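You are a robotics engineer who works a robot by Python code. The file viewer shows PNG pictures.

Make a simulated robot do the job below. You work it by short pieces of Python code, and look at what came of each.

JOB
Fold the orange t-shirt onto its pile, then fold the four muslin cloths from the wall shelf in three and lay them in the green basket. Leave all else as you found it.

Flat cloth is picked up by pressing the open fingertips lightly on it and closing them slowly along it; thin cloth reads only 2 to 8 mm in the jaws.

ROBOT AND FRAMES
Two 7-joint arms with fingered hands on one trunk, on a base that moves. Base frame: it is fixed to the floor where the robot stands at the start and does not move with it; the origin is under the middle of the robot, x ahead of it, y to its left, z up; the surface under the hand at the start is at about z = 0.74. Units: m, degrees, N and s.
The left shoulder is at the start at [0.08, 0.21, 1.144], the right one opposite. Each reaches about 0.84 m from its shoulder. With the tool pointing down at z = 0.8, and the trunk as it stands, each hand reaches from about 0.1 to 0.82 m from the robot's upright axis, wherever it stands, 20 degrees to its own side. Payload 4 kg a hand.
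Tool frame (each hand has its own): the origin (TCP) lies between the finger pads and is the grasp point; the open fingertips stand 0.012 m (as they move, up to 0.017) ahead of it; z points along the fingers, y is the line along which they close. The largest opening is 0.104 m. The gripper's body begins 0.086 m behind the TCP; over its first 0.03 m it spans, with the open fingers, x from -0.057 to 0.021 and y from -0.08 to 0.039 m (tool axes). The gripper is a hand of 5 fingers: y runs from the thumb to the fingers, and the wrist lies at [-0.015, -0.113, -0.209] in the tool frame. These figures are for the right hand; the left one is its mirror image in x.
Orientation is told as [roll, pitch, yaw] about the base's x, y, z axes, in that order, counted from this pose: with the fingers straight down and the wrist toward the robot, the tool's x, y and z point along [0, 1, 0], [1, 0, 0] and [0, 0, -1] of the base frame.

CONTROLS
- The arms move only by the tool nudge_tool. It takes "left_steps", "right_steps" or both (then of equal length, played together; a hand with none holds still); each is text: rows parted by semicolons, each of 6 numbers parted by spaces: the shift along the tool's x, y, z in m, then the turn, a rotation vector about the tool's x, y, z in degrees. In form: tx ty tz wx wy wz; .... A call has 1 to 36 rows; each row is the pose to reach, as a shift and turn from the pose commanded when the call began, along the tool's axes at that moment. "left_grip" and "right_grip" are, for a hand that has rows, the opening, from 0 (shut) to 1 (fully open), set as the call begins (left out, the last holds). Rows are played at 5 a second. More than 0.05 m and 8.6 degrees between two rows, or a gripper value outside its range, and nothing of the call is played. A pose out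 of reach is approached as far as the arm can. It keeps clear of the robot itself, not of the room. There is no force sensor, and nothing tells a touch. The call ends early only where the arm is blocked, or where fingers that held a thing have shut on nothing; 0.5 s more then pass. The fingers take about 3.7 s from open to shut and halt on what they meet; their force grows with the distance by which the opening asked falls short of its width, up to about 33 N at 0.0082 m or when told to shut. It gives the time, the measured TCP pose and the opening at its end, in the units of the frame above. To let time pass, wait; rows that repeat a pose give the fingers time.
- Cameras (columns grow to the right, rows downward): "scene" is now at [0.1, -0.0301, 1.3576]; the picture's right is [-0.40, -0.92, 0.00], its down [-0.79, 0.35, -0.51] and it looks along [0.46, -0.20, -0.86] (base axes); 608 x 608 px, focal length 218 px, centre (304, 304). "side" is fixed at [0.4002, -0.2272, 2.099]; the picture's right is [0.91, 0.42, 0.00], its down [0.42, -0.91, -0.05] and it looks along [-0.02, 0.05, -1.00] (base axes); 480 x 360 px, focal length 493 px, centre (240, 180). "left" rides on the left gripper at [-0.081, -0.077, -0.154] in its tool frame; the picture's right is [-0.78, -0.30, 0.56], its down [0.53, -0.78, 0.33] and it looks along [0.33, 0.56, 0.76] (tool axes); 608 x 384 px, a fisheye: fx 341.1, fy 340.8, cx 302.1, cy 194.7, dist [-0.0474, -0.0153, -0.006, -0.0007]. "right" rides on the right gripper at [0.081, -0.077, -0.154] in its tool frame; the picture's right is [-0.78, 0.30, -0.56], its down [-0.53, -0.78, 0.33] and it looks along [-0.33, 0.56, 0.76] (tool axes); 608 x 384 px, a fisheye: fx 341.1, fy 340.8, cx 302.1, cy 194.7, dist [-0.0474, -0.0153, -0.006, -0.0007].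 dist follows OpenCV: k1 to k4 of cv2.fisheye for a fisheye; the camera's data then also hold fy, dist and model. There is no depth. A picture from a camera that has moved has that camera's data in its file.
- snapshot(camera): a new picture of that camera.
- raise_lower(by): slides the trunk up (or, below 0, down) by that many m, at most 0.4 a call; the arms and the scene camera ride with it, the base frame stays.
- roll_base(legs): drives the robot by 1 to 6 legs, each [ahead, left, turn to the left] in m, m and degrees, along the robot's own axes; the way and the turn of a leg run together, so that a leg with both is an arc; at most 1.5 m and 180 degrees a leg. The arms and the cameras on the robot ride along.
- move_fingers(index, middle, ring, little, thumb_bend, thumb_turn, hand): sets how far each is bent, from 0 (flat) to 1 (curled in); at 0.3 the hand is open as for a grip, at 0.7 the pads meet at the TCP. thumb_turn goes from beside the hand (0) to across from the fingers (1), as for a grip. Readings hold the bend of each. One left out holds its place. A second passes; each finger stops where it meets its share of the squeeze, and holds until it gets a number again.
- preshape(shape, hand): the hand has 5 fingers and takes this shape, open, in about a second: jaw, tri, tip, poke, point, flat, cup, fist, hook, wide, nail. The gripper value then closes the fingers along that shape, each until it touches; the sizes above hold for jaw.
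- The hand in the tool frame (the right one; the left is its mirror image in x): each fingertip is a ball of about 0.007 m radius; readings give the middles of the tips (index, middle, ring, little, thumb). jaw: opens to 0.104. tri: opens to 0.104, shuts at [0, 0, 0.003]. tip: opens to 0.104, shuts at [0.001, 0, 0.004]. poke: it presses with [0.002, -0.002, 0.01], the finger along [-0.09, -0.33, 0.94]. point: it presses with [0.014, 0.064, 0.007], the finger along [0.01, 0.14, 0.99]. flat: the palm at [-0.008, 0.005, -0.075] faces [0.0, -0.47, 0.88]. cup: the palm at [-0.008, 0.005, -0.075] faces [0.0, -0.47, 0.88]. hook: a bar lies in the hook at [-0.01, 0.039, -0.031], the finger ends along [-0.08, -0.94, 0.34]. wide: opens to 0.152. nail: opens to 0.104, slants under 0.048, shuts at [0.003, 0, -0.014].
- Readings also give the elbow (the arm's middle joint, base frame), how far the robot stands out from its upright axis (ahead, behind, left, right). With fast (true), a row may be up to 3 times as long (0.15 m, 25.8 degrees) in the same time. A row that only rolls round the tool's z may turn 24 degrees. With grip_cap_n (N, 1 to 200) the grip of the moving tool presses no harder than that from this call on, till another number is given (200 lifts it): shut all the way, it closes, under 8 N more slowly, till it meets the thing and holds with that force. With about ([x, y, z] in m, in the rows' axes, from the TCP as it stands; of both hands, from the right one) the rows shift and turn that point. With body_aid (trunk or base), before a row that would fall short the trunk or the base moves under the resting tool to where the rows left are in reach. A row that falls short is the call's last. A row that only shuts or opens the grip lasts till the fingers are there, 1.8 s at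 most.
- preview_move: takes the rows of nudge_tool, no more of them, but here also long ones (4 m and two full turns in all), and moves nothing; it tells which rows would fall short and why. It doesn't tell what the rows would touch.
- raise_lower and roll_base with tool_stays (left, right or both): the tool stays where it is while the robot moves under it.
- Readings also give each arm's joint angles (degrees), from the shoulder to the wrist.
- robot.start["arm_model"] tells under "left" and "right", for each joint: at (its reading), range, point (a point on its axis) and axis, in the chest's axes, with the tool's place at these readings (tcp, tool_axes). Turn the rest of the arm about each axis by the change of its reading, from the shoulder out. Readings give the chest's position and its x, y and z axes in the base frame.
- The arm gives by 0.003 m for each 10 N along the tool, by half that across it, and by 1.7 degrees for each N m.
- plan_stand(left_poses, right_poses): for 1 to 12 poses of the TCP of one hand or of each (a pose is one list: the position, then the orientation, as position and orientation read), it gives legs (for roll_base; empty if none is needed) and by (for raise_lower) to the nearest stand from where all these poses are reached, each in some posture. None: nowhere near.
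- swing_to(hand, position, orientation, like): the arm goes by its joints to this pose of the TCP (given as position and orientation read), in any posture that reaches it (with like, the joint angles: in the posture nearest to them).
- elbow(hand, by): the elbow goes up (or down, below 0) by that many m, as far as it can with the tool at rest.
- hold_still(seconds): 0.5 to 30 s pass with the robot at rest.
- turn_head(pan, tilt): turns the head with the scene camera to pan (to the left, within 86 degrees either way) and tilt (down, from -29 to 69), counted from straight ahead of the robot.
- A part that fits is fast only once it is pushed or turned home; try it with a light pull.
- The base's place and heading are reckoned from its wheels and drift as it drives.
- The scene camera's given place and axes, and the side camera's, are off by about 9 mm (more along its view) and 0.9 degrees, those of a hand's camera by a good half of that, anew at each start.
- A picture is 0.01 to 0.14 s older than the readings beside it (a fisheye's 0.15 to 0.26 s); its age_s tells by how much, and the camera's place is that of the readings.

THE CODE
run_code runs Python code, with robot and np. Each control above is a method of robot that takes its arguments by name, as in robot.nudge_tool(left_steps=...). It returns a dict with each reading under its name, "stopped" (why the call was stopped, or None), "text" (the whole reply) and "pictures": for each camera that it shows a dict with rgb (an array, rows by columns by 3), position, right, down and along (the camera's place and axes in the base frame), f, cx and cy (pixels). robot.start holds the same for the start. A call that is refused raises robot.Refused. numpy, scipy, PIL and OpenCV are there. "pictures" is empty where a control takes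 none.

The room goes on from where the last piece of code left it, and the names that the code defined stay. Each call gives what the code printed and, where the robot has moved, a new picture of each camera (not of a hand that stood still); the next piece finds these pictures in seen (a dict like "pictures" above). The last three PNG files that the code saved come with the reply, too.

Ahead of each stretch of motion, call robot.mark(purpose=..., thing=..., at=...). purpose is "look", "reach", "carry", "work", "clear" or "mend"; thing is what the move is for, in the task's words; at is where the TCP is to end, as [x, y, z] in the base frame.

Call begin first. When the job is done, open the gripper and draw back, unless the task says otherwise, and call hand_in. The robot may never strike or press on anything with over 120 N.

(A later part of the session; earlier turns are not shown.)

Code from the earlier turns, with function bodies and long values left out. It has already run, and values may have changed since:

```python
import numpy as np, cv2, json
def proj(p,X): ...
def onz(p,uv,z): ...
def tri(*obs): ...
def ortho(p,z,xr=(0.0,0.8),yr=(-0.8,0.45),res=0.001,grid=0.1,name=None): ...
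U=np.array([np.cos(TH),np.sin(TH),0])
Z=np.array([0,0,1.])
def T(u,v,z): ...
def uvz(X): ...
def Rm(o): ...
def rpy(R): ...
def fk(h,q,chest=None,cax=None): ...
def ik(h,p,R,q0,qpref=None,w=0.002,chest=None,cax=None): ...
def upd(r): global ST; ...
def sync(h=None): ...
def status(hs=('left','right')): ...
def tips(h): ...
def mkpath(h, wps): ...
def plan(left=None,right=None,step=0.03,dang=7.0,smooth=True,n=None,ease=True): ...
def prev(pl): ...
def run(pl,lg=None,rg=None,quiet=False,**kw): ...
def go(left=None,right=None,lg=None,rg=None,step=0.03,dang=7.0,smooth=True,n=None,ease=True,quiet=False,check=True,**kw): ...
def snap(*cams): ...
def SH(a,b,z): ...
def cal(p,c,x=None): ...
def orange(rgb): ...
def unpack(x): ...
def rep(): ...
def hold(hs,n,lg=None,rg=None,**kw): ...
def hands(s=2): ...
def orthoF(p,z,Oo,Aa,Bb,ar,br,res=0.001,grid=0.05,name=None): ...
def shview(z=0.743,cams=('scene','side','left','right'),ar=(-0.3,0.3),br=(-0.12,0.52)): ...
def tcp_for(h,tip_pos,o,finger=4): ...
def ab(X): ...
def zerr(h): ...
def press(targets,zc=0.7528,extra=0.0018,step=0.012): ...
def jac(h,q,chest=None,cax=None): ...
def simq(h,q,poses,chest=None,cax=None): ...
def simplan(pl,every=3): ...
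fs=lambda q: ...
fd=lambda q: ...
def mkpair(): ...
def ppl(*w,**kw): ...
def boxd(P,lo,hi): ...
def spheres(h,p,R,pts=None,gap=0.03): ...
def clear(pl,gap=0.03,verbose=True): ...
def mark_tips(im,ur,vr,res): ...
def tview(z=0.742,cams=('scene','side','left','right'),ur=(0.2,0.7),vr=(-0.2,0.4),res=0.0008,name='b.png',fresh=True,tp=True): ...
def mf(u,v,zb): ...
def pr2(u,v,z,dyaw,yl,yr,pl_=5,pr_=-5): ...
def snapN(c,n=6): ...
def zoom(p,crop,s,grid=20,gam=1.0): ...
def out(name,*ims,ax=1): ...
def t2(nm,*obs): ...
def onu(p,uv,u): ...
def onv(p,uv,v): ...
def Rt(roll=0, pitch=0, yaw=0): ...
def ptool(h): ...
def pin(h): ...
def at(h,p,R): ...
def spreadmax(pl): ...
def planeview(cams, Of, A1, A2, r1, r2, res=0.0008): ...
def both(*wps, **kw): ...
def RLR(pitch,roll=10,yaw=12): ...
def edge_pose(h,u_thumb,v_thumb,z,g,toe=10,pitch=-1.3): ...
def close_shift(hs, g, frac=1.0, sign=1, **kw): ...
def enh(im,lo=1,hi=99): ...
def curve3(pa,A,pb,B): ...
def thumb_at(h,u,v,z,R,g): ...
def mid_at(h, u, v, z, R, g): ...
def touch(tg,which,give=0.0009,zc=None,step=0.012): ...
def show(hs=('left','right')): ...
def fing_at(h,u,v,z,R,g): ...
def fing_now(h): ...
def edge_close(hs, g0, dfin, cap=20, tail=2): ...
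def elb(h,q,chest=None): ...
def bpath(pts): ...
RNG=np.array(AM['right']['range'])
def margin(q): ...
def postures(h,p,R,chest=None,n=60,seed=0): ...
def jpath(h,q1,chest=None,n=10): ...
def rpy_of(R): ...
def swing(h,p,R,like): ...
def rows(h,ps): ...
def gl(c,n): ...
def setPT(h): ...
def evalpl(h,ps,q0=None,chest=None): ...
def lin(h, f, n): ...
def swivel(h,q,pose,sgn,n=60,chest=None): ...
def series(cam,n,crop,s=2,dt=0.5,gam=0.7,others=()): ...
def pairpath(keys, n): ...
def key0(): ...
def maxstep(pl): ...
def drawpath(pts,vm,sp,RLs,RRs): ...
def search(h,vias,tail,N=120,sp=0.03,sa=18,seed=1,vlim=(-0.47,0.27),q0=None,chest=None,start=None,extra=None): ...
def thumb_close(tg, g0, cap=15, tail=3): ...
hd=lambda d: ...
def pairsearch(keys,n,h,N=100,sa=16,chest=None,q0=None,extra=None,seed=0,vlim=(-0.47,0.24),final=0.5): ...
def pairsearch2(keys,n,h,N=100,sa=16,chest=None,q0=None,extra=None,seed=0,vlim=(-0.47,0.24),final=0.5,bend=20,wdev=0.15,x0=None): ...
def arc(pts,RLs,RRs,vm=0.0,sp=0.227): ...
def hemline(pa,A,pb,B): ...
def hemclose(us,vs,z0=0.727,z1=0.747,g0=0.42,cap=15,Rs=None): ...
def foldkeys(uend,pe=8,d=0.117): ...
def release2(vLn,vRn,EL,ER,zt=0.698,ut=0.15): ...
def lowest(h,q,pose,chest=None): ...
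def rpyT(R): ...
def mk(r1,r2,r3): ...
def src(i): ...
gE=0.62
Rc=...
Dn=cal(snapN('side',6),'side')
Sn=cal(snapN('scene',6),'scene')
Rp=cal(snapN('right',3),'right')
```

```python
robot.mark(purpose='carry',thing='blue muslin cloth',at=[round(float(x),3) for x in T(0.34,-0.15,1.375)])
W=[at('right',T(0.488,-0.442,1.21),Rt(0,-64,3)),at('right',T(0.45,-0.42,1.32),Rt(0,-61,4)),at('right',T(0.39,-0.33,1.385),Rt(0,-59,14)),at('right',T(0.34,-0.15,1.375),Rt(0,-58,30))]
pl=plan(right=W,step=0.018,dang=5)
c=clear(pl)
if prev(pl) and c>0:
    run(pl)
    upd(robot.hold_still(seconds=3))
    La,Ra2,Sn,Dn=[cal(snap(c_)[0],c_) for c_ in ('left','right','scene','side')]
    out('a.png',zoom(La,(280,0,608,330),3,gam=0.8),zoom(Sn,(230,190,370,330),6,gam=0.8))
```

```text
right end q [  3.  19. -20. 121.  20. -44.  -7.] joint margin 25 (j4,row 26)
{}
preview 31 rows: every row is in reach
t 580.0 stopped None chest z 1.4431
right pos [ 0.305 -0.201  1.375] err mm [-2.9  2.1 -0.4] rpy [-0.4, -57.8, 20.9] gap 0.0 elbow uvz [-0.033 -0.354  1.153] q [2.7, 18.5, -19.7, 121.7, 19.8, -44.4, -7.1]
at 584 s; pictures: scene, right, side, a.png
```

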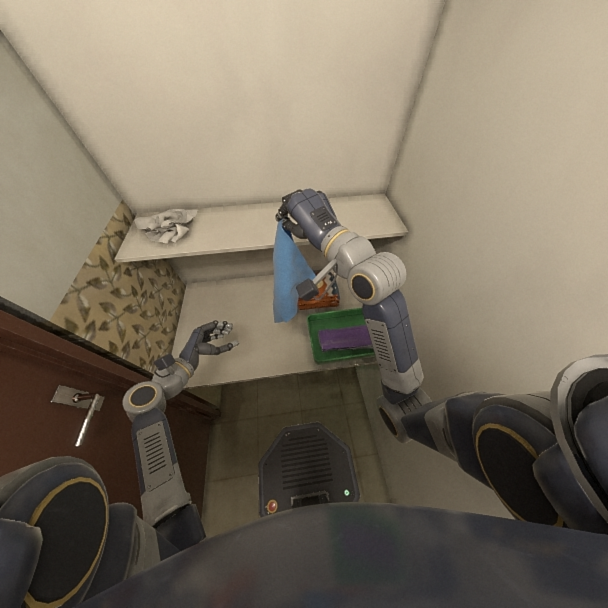

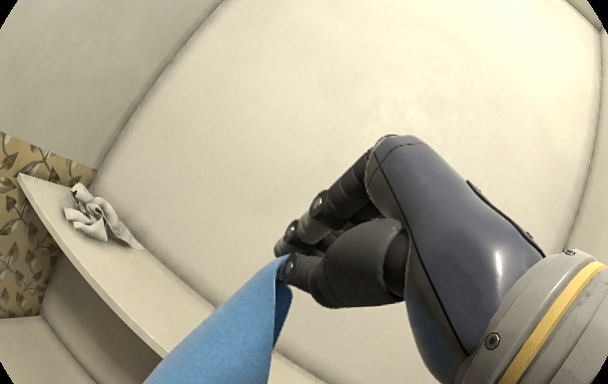

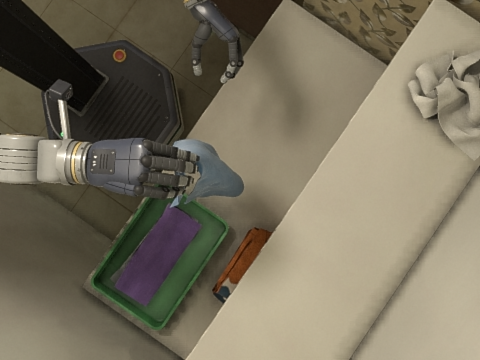

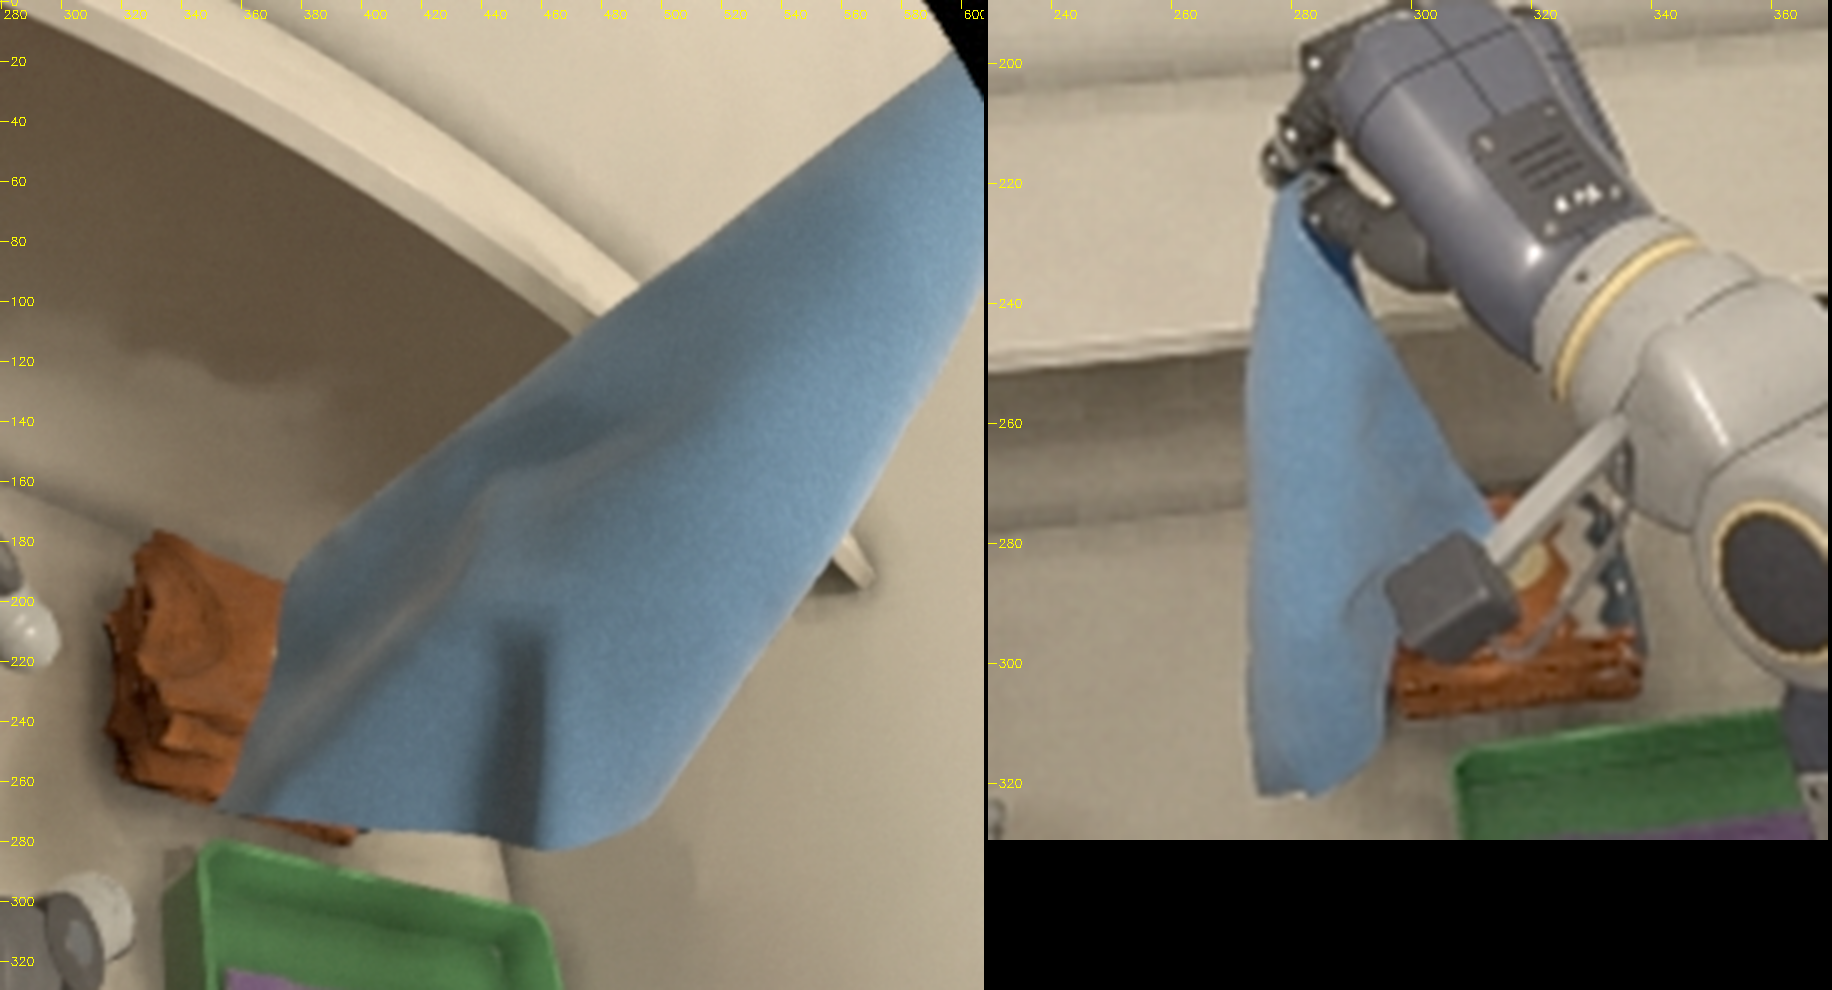

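```python
out('a.png',zoom(Dn,(150,125,260,225),8,grid=10,gam=0.8),zoom(Sn,(265,210,335,330),8,grid=10,gam=0.8))
out('b.png',zoom(Ra2,(130,220,350,384),5,gam=0.7))
P0=pin('right'); print(uvz(P0))
for d in (0.22,0.24,0.26,0.28,0.30,0.32):
    zs=np.linspace(1.0,1.2,201); Xs=[onz(Dn,(168,207),z) for z in zs]
    X=Xs[int(np.argmin([abs(np.linalg.norm(x-P0)-d) for x in Xs]))]
    print(d,uvz(X).round(3),proj(Sn,X).round(1))
```

```text
[ 0.34  -0.15   1.375]
0.22 [ 0.323 -0.239  1.175] [319.4 280.4]
0.24 [ 0.32  -0.241  1.154] [319.8 285.6]
0.26 [ 0.318 -0.243  1.133] [320.2 290.6]
0.28 [ 0.315 -0.245  1.113] [320.5 295.1]
0.3 [ 0.313 -0.247  1.092] [320.8 299.6]
0.32 [ 0.31  -0.248  1.072] [321.1 303.7]
at 584 s; pictures: a.png, b.png
```

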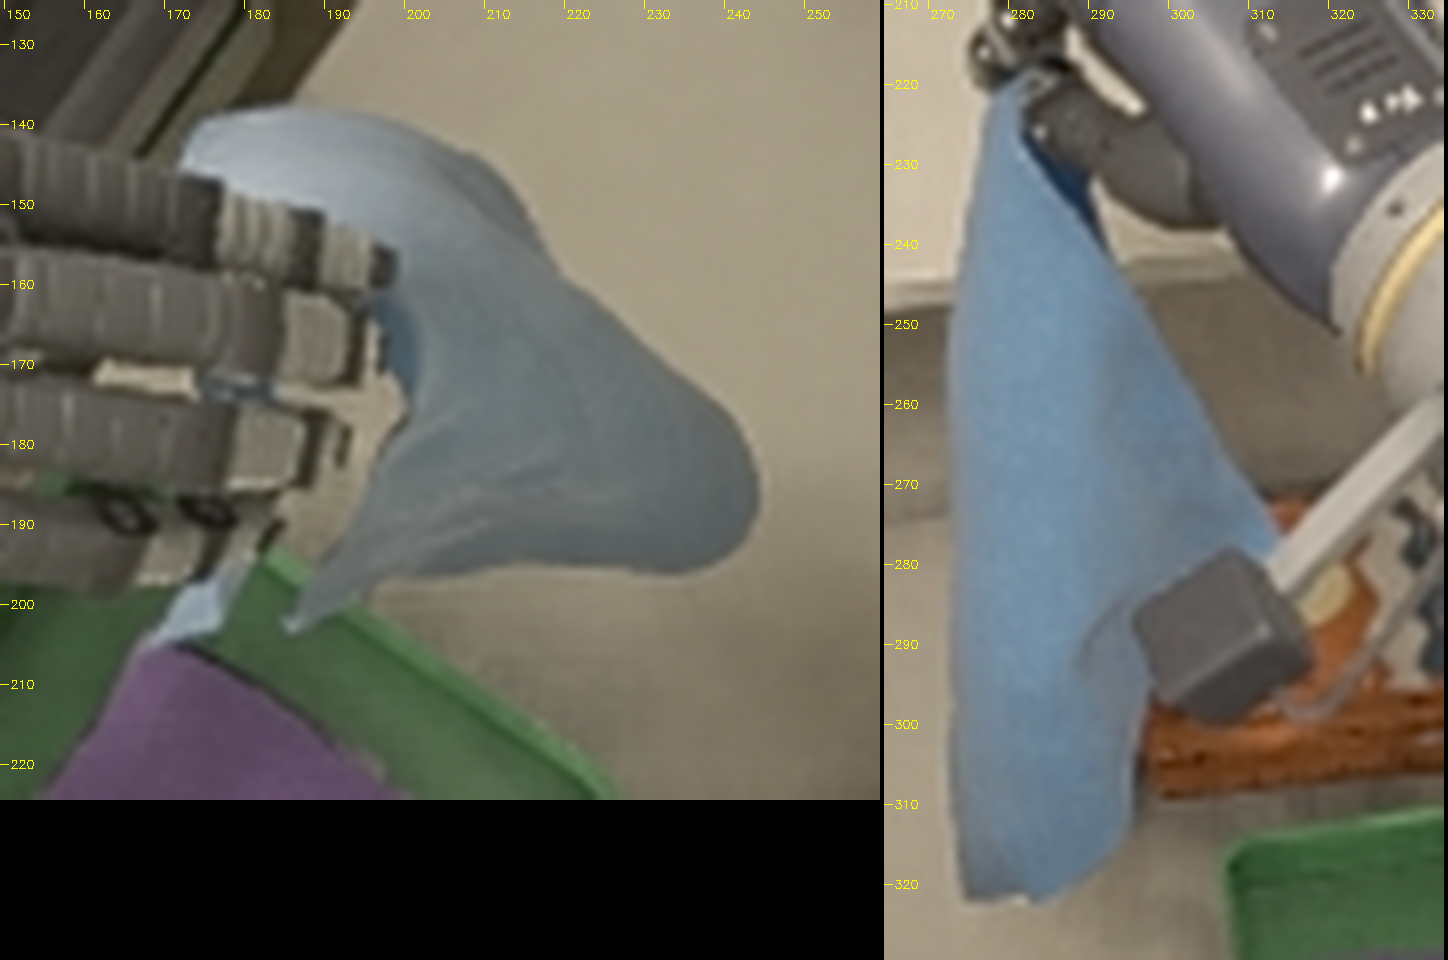

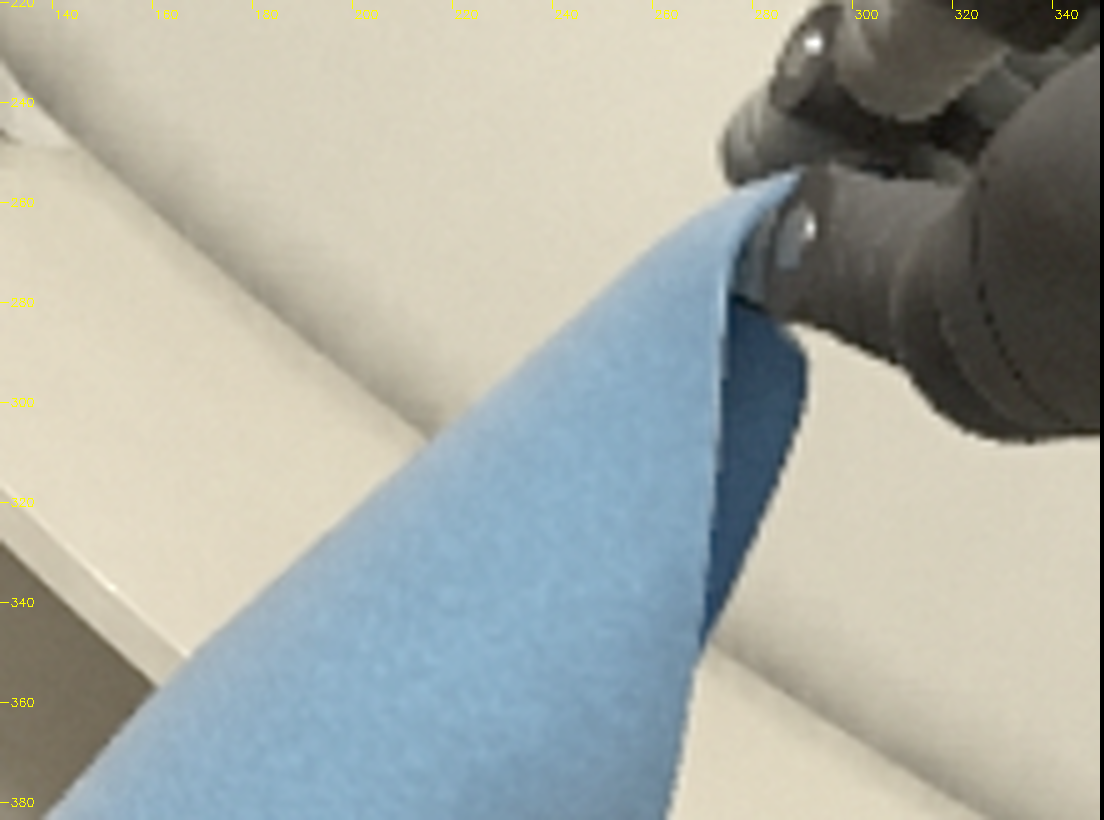

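```python
print(RNG)
for Rr in ((0,-22,-12),(0,-22,-25),(0,-30,-25),(10,-25,-20),(-10,-25,-20)):
  for pos in ((0.40,-0.07,1.19),(0.40,-0.12,1.19)):
    WR=[at('right',T(*pos),Rt(*Rr))]; WL=[(T(0.20,0.04,0.97),Rt(-66,0,45))]
    pl=plan(left=WL,right=WR,step=0.018,dang=4)
    qs,es,m=evalpl('right',pl['right']); print(Rr,pos,len(qs),es[:,1].min().round(3),round(m),np.round(qs[-1]),es[-1].round(2))
qs,es,m=evalpl('left',pl['left']+[(T(0.25,0.0,0.965),Rt(-66,0,50)),(T(0.31,-0.05,0.96),Rt(-66,0,55))]); print(round(m),np.round(qs[-3]),np.round(qs[-1]),es[-3],es[-1])
clear(pl)
```

```text
[[-107.  107.]
 [ -66.  124.]
 [-147.  147.]
 [   2.  147.]
 [-164.  164.]
 [-115.  115.]
 [-172.  172.]]
(0, -22, -12) (0.4, -0.07, 1.19) 16 -0.35 27 [-33.  41. -16.  74. -38. -80.  55.] [ 0.05 -0.25  1.2 ]
(0, -22, -12) (0.4, -0.12, 1.19) 16 -0.351 27 [-27.  36. -16.  83. -36. -79.  49.] [ 0.04 -0.28  1.19]
(0, -22, -25) (0.4, -0.07, 1.19) 19 -0.35 27 [-38.  47. -13.  64. -46. -88.  66.] [ 0.06 -0.22  1.22]
(0, -22, -25) (0.4, -0.12, 1.19) 19 -0.351 26 [-33.  41. -14.  74. -45. -88.  60.] [ 0.05 -0.25  1.2 ]
(0, -30, -25) (0.4, -0.07, 1.19) 18 -0.35 27 [-40.  44. -14.  64. -54. -86.  70.] [ 0.04 -0.22  1.21]
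(0, -30, -25) (0.4, -0.12, 1.19) 18 -0.351 26 [-34.  37. -15.  74. -53. -84.  65.] [ 0.03 -0.25  1.19]
(10, -25, -20) (0.4, -0.07, 1.19) 16 -0.35 27 [-34.  37. -14.  77. -43. -77.  65.] [ 0.03 -0.25  1.19]
(10, -25, -20) (0.4, -0.12, 1.19) 16 -0.351 27 [-28.  32. -14.  86. -40. -75.  59.] [ 0.02 -0.28  1.18]
(-10, -25, -20) (0.4, -0.07, 1.19) 19 -0.35 25 [-40.  49. -15.  58. -50. -90.  62.] [ 0.06 -0.21  1.23]
(-10, -25, -20) (0.4, -0.12, 1.19) 19 -0.351 26 [-34.  43. -16.  69. -49. -89.  56.] [ 0.05 -0.24  1.21]
30 [ 33. -31.  -6.  86. 108. -31. -51.] [ 77. -32. -51.  71. 130. -19. -89.] [-0.252 -0.012  1.196] [-0.161 -0.086  1.197]
left end q [ 33. -31.  -6.  86. 108. -31. -51.] joint margin 35 (j2,row 18)
right end q [-34.  43. -16.  69. -49. -89.  56.] joint margin 26 (j6,row 18)
{}
at 584 s; pictures: none, as the robot has not moved
```

```python
WR=[at('right',T(0.385,-0.10,1.29),Rt(2,-42,8)),at('right',T(0.41,-0.02,1.19),Rt(5,-22,-15))]
WL=[(T(0.21,0.085,1.03),Rt(-65,0,27)),(T(0.21,0.10,0.98),Rt(-66,0,35))]
pl=plan(left=WL,right=WR,step=0.016,dang=3.5)
c=clear(pl)
for h in pl:
    qs,es,m=evalpl(h,pl[h]); print(h,round(m),es[-1].round(2))
if prev(pl) and c>0.02:
    robot.mark(purpose='reach',thing='blue muslin cloth',at=[round(float(x),3) for x in T(0.32,0.0,0.97)])
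    run(pl)
    upd(robot.hold_still(seconds=2))
    La,Ra2,Sn,Dn=[cal(snap(c_)[0],c_) for c_ in ('left','right','scene','side')]
    out('a.png',zoom(La,(240,0,608,384),2.5,gam=0.8),zoom(Sn,(210,220,330,360),6,gam=0.8))
```

```text
left end q [ 22. -20.  14.  83.  92. -49. -34.] joint margin 43 (j4,row 0)
right end q [-38.  47. -14.  64. -40. -78.  64.] joint margin 27 (j4,row 0)
{}
left 43 [-0.22  0.03  1.17]
right 27 [ 0.05 -0.22  1.22]
preview 19 rows: every row is in reach
t 591.2 stopped None chest z 1.4431
left pos [0.224 0.064 0.981] err mm [0.1 0.4 0.5] rpy [-66.0, 0.2, 25.2] gap 0.0403 elbow uvz [-0.218  0.027  1.168] q [22.6, -20.1, 14.2, 83.1, 92.1, -49.7, -33.7]
right pos [ 0.399 -0.085  1.191] err mm [-2.3  1.3 -0.6] rpy [4.7, -22.5, -24.4] gap 0.0 elbow uvz [ 0.052 -0.222  1.22 ] q [-38.6, 45.9, -14.2, 65.1, -40.6, -78.0, 63.5]
at 594 s; pictures: scene, right, left, side, a.png
```

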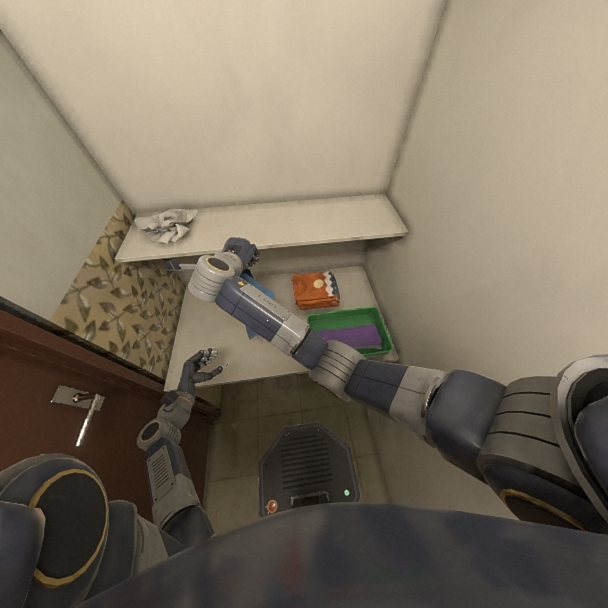

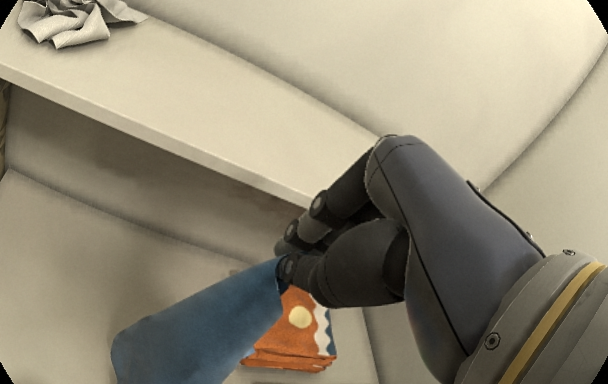

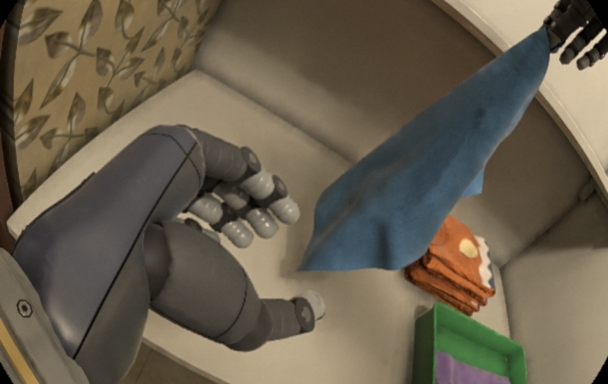

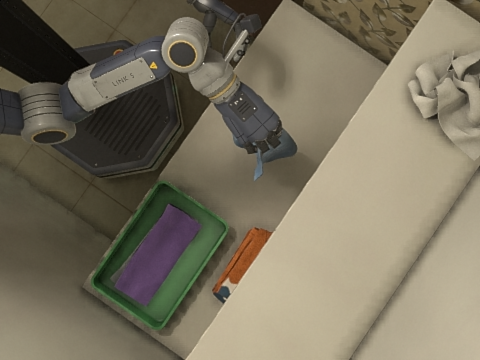

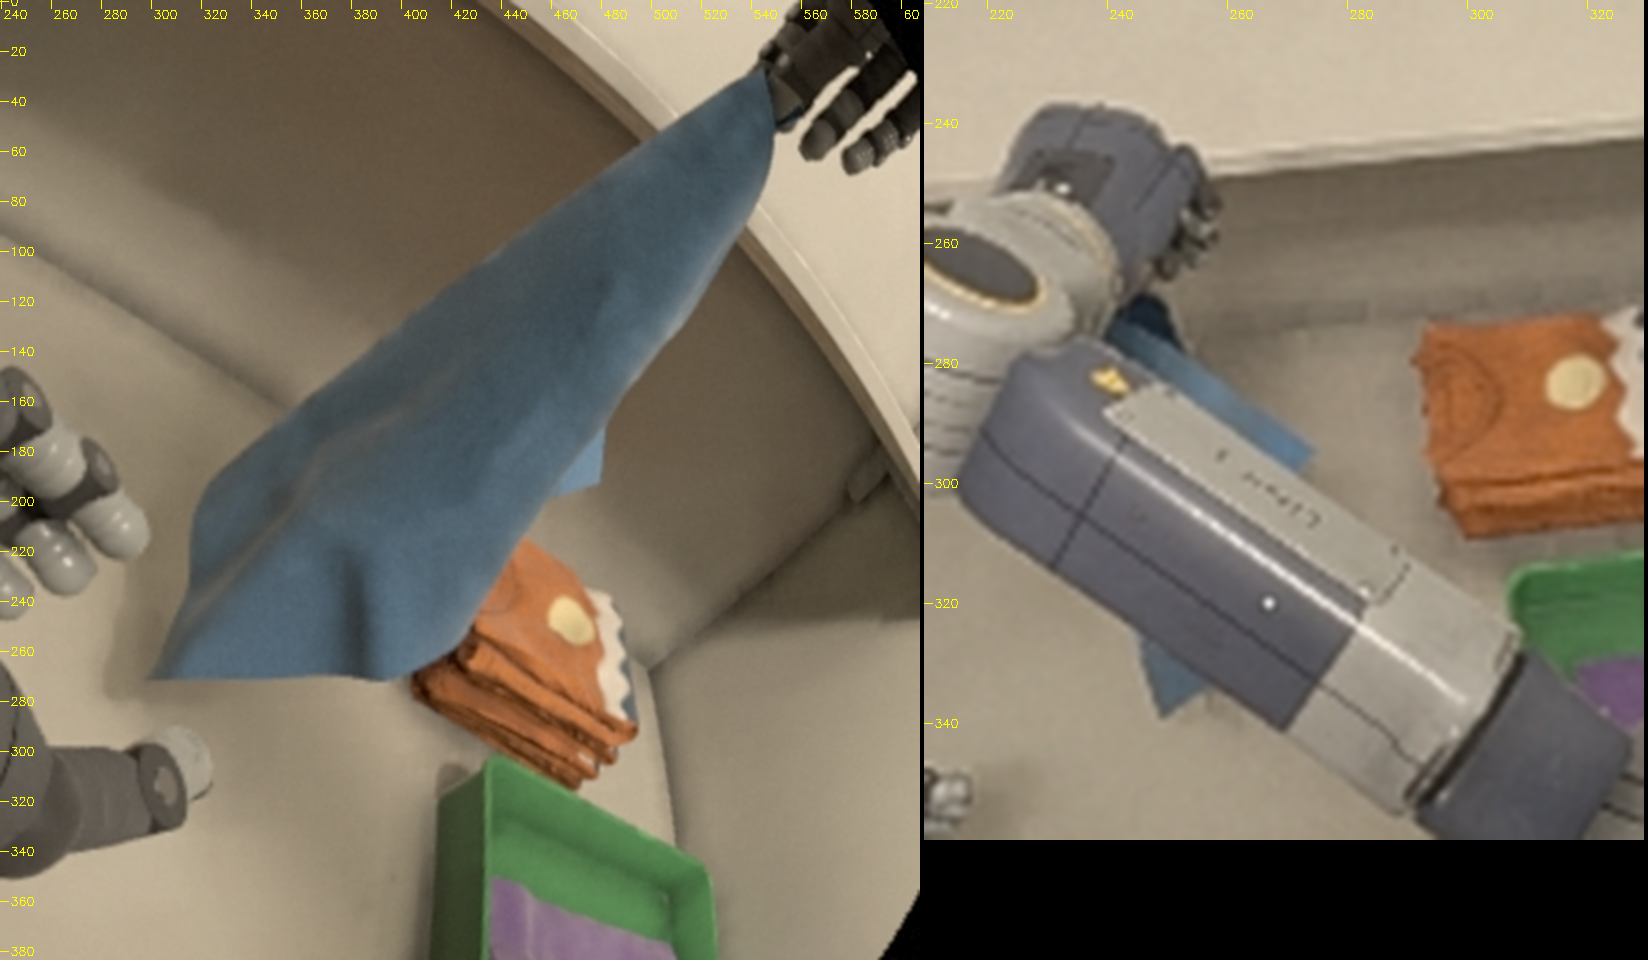

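```python
t2('corner',(La,(480,192)),(Sn,(274,294.5)))
t2('bottom',(La,(299,271)),(Sn,(249,339)))
P,ims=series('left',4,(280,0,600,300),1.5,dt=1.0,others=('side',))
out('a.png',*ims); out('b.png',*[zoom(ps[1],(215,100,315,200),4,gam=0.8) for t,ps in P])
```

```text
corner [ 0.426 -0.095  1.   ] [0.2 0.2]
bottom [0.349 0.038 0.813] [0.3 0.3]
at 600 s; pictures: scene, side, a.png, b.png
```

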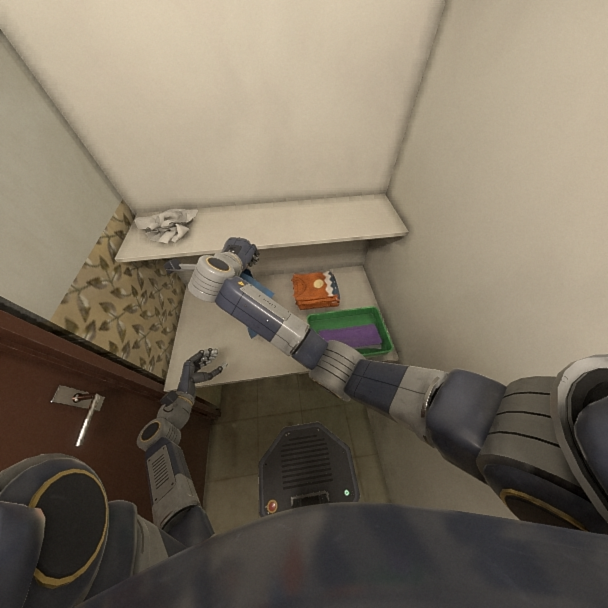

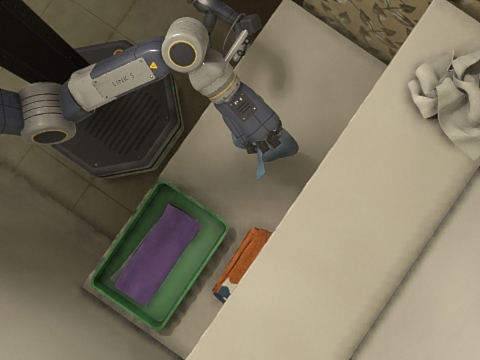

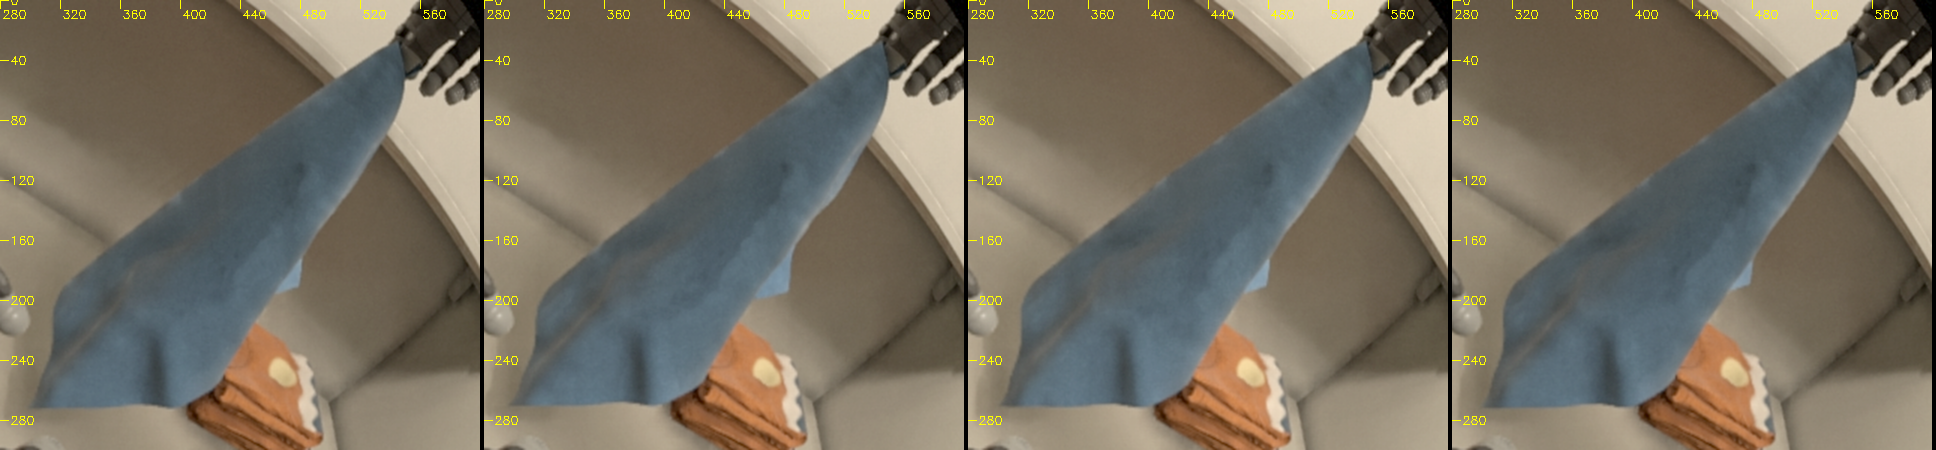

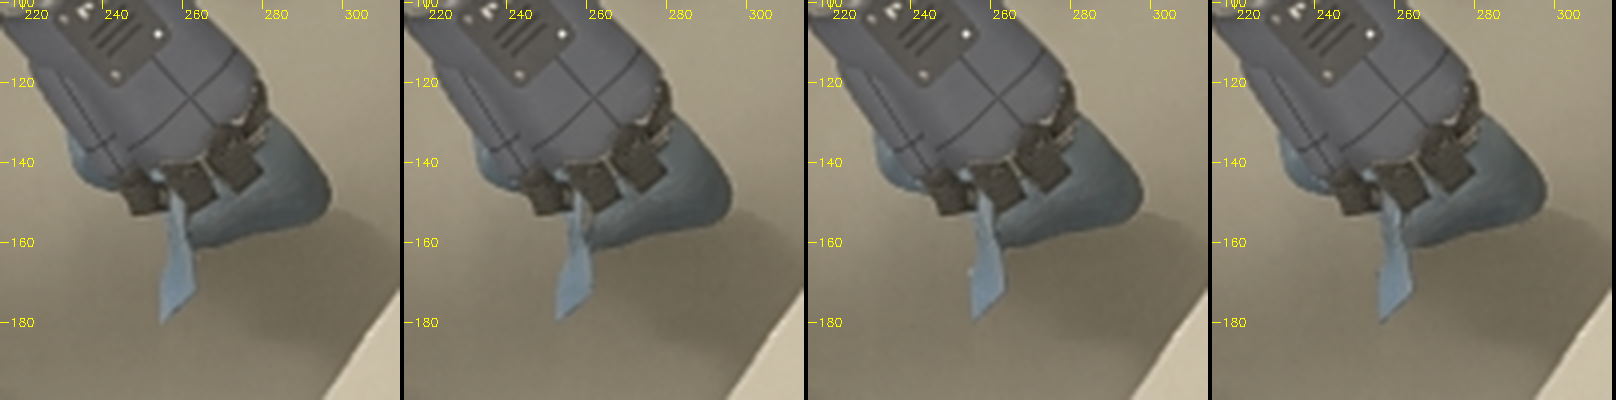

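```python
for Rr in ((-45,-45,-5),(-45,-45,-15),(-45,-25,-10),(-55,-35,0)):
  for pos in ((0.42,-0.15,1.24),(0.42,-0.22,1.24)):
    WR=[at('right',T(*pos),Rt(*Rr))]
    C=np.array([pos[0]-0.08,pos[1]+0.03,pos[2]-0.215])
    RLq=Rt(-66,0,40)
    WL=[(T(*C)-0.10*RLq[:,2],RLq)]
    pl=plan(left=WL,right=WR,step=0.018,dang=4)
    pl['left']+= [(T(*C)-d*RLq[:,2],RLq) for d in (0.07,0.04,0.0)]; pl['right']+=[pl['right'][-1]]*3
    print(Rr,pos)
    for h in pl:
        qs,es,m=evalpl(h,pl[h]); print('  ',h,len(qs),round(m),np.round(qs[-1]),es[-1].round(2))
    import io,contextlib
    b=io.StringIO()
    with contextlib.redirect_stdout(b): clear(pl)
    print('  ',b.getvalue().split('\n')[-2])
```

```text
(-45, -45, -5) (0.42, -0.15, 1.24)
   left 18 39 [ 68. -19. -70.  80.  31.  -4.  23.] [-0.17 -0.01  1.16]
   right 18 22 [-32.  47. -28.  52. -71. -93.  55.] [ 0.07 -0.24  1.23]
   {'self': (0.008, 'cam', 'forearm', 15)}
(-45, -45, -5) (0.42, -0.22, 1.24)
   left 19 29 [ 78. -28. -80.  73.  40.   2.   5.] [-0.16 -0.06  1.18]
   right 19 27 [-23.  38. -27.  67. -74. -87.  49.] [ 0.05 -0.28  1.2 ]
   {'self': (-0.006, 'cam', 'forearm', 16)}
(-45, -45, -15) (0.42, -0.15, 1.24)
   left 19 39 [ 68. -19. -70.  80.  32.  -4.  23.] [-0.17 -0.01  1.16]
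   right 19 14 [ -37.   57.  -27.   34.  -69. -101.   62.] [ 0.09 -0.2   1.26]
   {'self': (0.018, 'cam', 'forearm', 16)}
(-45, -45, -15) (0.42, -0.22, 1.24)
   left 19 29 [ 78. -28. -80.  73.  40.   2.   5.] [-0.16 -0.06  1.18]
   right 19 18 [-27.  46. -26.  54. -74. -97.  54.] [ 0.08 -0.26  1.22]
   {'self': (-0.002, 'cam', 'forearm', 16)}
(-45, -25, -10) (0.42, -0.15, 1.24)
   left 17 39 [ 68. -19. -70.  80.  31.  -4.  24.] [-0.17 -0.01  1.16]
   right 17 17 [-34.  57. -23.  45. -57. -98.  41.] [ 0.1  -0.21  1.27]
   {}
(-45, -25, -10) (0.42, -0.22, 1.24)
   left 19 29 [ 78. -28. -80.  73.  40.   2.   5.] [-0.16 -0.06  1.18]
   right 19 19 [-26.  48. -22.  62. -59. -96.  32.] [ 0.09 -0.26  1.23]
   {'self': (0.034, 'cam', 'forearm', 16)}
(-55, -35, 0) (0.42, -0.15, 1.24)
   left 20 39 [ 68. -19. -70.  80.  32.  -4.  23.] [-0.17 -0.01  1.16]
   right 20 20 [-33.  51. -29.  48. -67. -95.  43.] [ 0.08 -0.23  1.24]
   {'self': (0.017, 'cam', 'forearm', 17)}
(-55, -35, 0) (0.42, -0.22, 1.24)
   left 20 29 [ 78. -28. -80.  73.  40.   2.   5.] [-0.16 -0.06  1.18]
   right 20 25 [-24.  41. -28.  64. -70. -90.  37.] [ 0.06 -0.28  1.21]
   {'self': (0.003, 'cam', 'forearm', 17)}
at 600 s; pictures: none, as the robot has not moved
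```

```python
WR=[at('right',T(0.42,-0.16,1.24),Rt(-46,-28,-8))]
RLq=Rt(-66,0,38)
WL=[(T(0.245,-0.015,1.02),RLq)]
pl=plan(left=WL,right=WR,step=0.014,dang=3.5)
c=clear(pl)
if prev(pl) and c>0.02:
    run(pl)
    upd(robot.hold_still(seconds=3))
    La,Ra2,Sn,Dn=[cal(snap(c_)[0],c_) for c_ in ('left','right','scene','side')]
    out('a.png',zoom(La,(240,0,608,384),2.5,gam=0.8),zoom(Dn,(160,130,280,250),6,gam=0.8))
```

```text
left end q [ 21. -26. -12.  94.  88. -19. -26.] joint margin 40 (j2,row 16)
right end q [-33.  54. -24.  50. -59. -97.  40.] joint margin 18 (j6,row 16)
{}
preview 17 rows: every row is in reach
t 603.6 stopped None chest z 1.4431
left pos [ 0.238 -0.056  1.022] err mm [-0.5  0.3  1.5] rpy [-65.9, 0.1, 28.3] gap 0.0403 elbow uvz [-0.252  0.027  1.184] q [20.8, -26.8, -11.5, 95.0, 87.4, -19.5, -25.2]
right pos [ 0.386 -0.225  1.24 ] err mm [-1.9  1.2  0.7] rpy [-46.5, -28.1, -17.4] gap 0.0 elbow uvz [ 0.088 -0.226  1.249] q [-32.9, 53.2, -24.4, 51.0, -59.9, -97.6, 39.7]
at 608 s; pictures: scene, right, left, side, a.png
```

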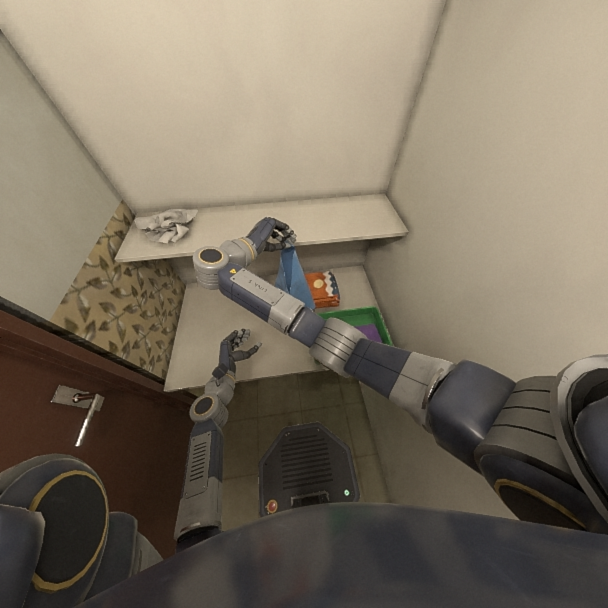

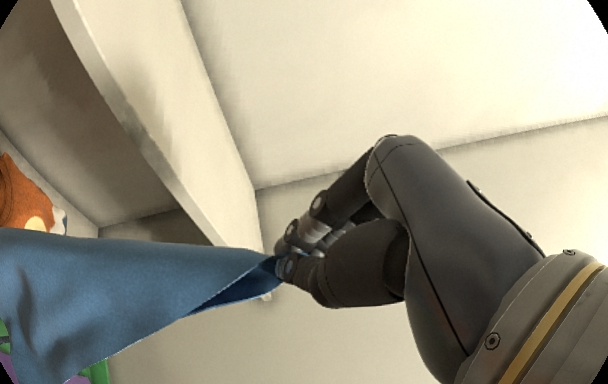

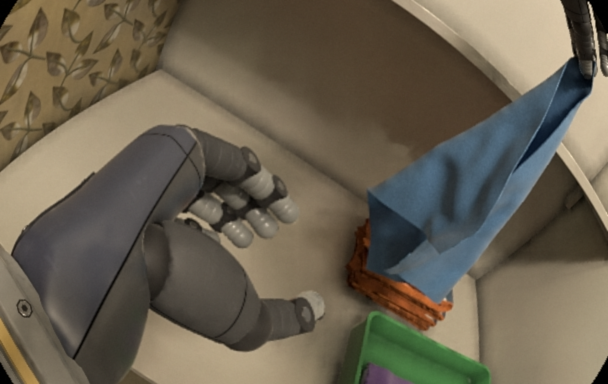

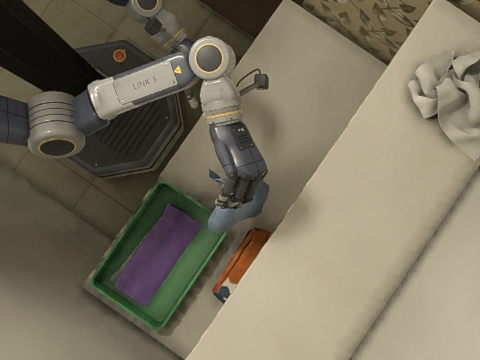

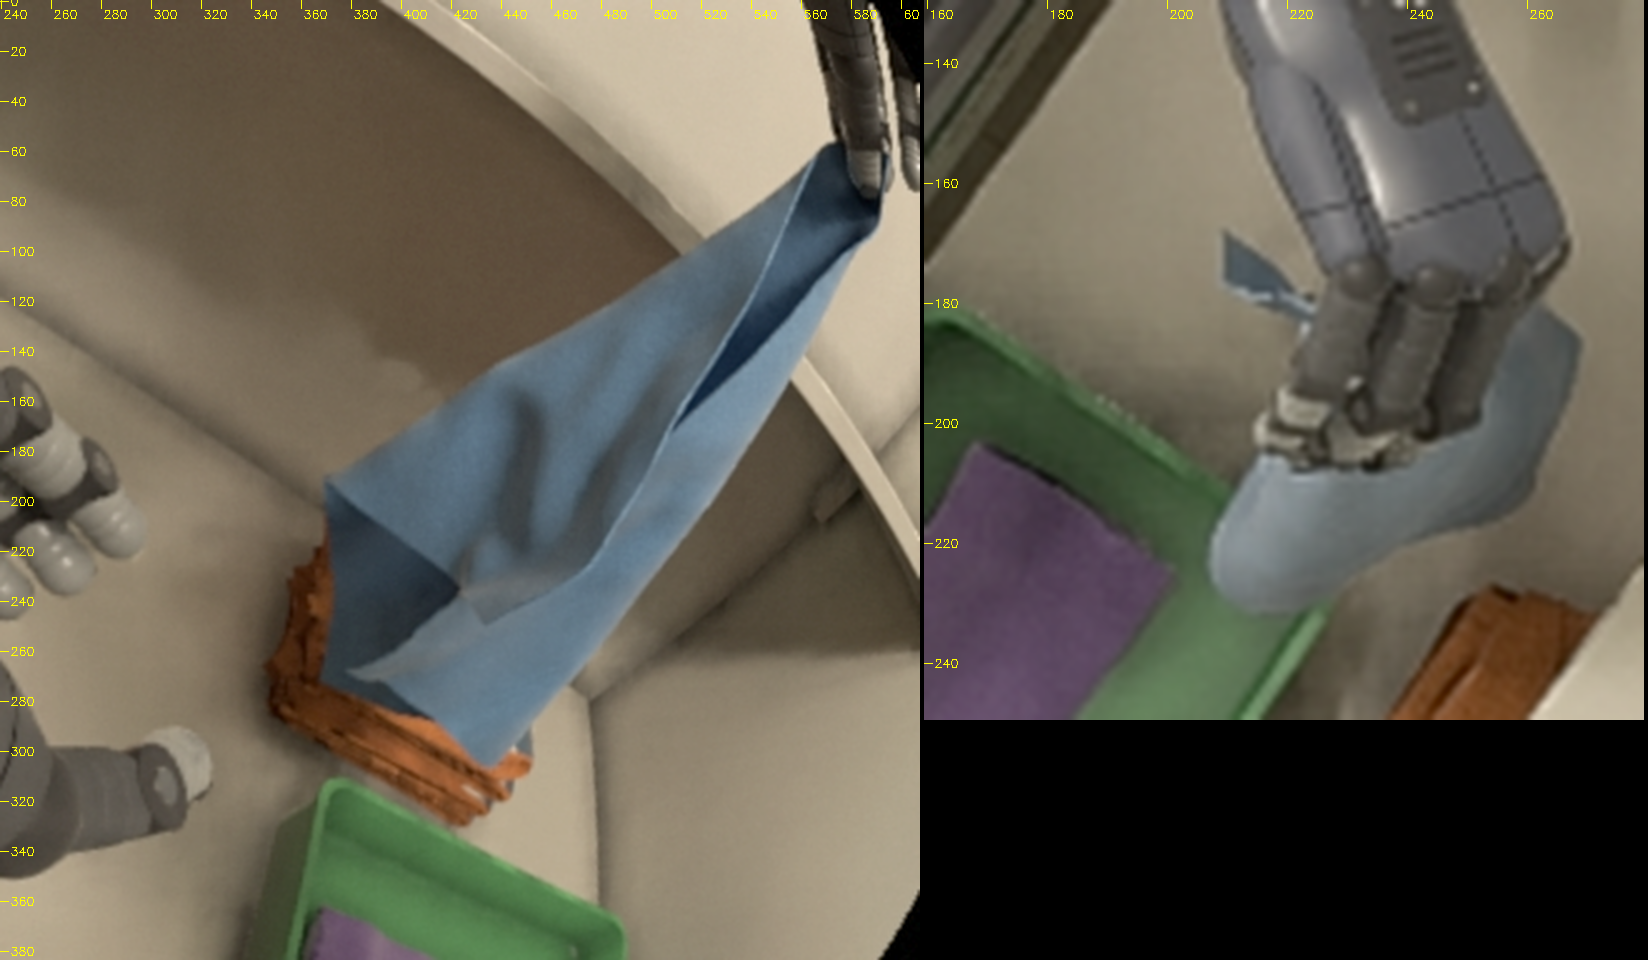

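```python
La=cal(snapN('left',3),'left'); Dn=cal(snapN('side',4),'side'); Sn=cal(snapN('scene',4),'scene')
P0=pin('right')
for nm,a_,b_ in (('corner',(434.5,249),(209.5,168)),('corner alt',(434.5,249),(210,177)),('hem bend',(476,226),(210,177)),('lower hem',(423,236),(218,175)),('long corner',(379,268),(209.5,168))):
    X=t2(nm,(La,a_),(Dn,b_)); print('   dist',np.linalg.norm(X-P0).round(3),proj(Sn,X).round(1),proj(Ra2,X).round(1))
out('a.png',zoom(La,(360,170,510,310),7,grid=10,gam=0.8),zoom(Dn,(200,160,240,200),16,grid=10,gam=0.8))
out('b.png',zoom(Sn,(265,235,330,320),9,grid=10,gam=0.8),zoom(cal(snapN('right',3),'right'),(0,215,290,384),4,gam=0.7))
```

```text
corner [ 0.334 -0.128  1.022] [3.4 3.4]
   dist 0.237 [284.7 310.7] [ 19.8 390.9]
corner alt [ 0.347 -0.141  1.012] [6.7 6.7]
   dist 0.24 [288.3 308.6] [ 21.8 377. ]
hem bend [ 0.348 -0.146  1.056] [1.9 1.9]
   dist 0.198 [288.7 301. ] [ 54.1 384. ]
lower hem [ 0.358 -0.128  1.01 ] [5.7 5.7]
   dist 0.241 [284.3 306.8] [  8.1 359.9]
long corner [ 0.333 -0.118  0.968] [13.1 13.1]
   dist 0.289 [283.2 319. ] [-10.5 376.3]
at 608 s; pictures: a.png, b.png
```

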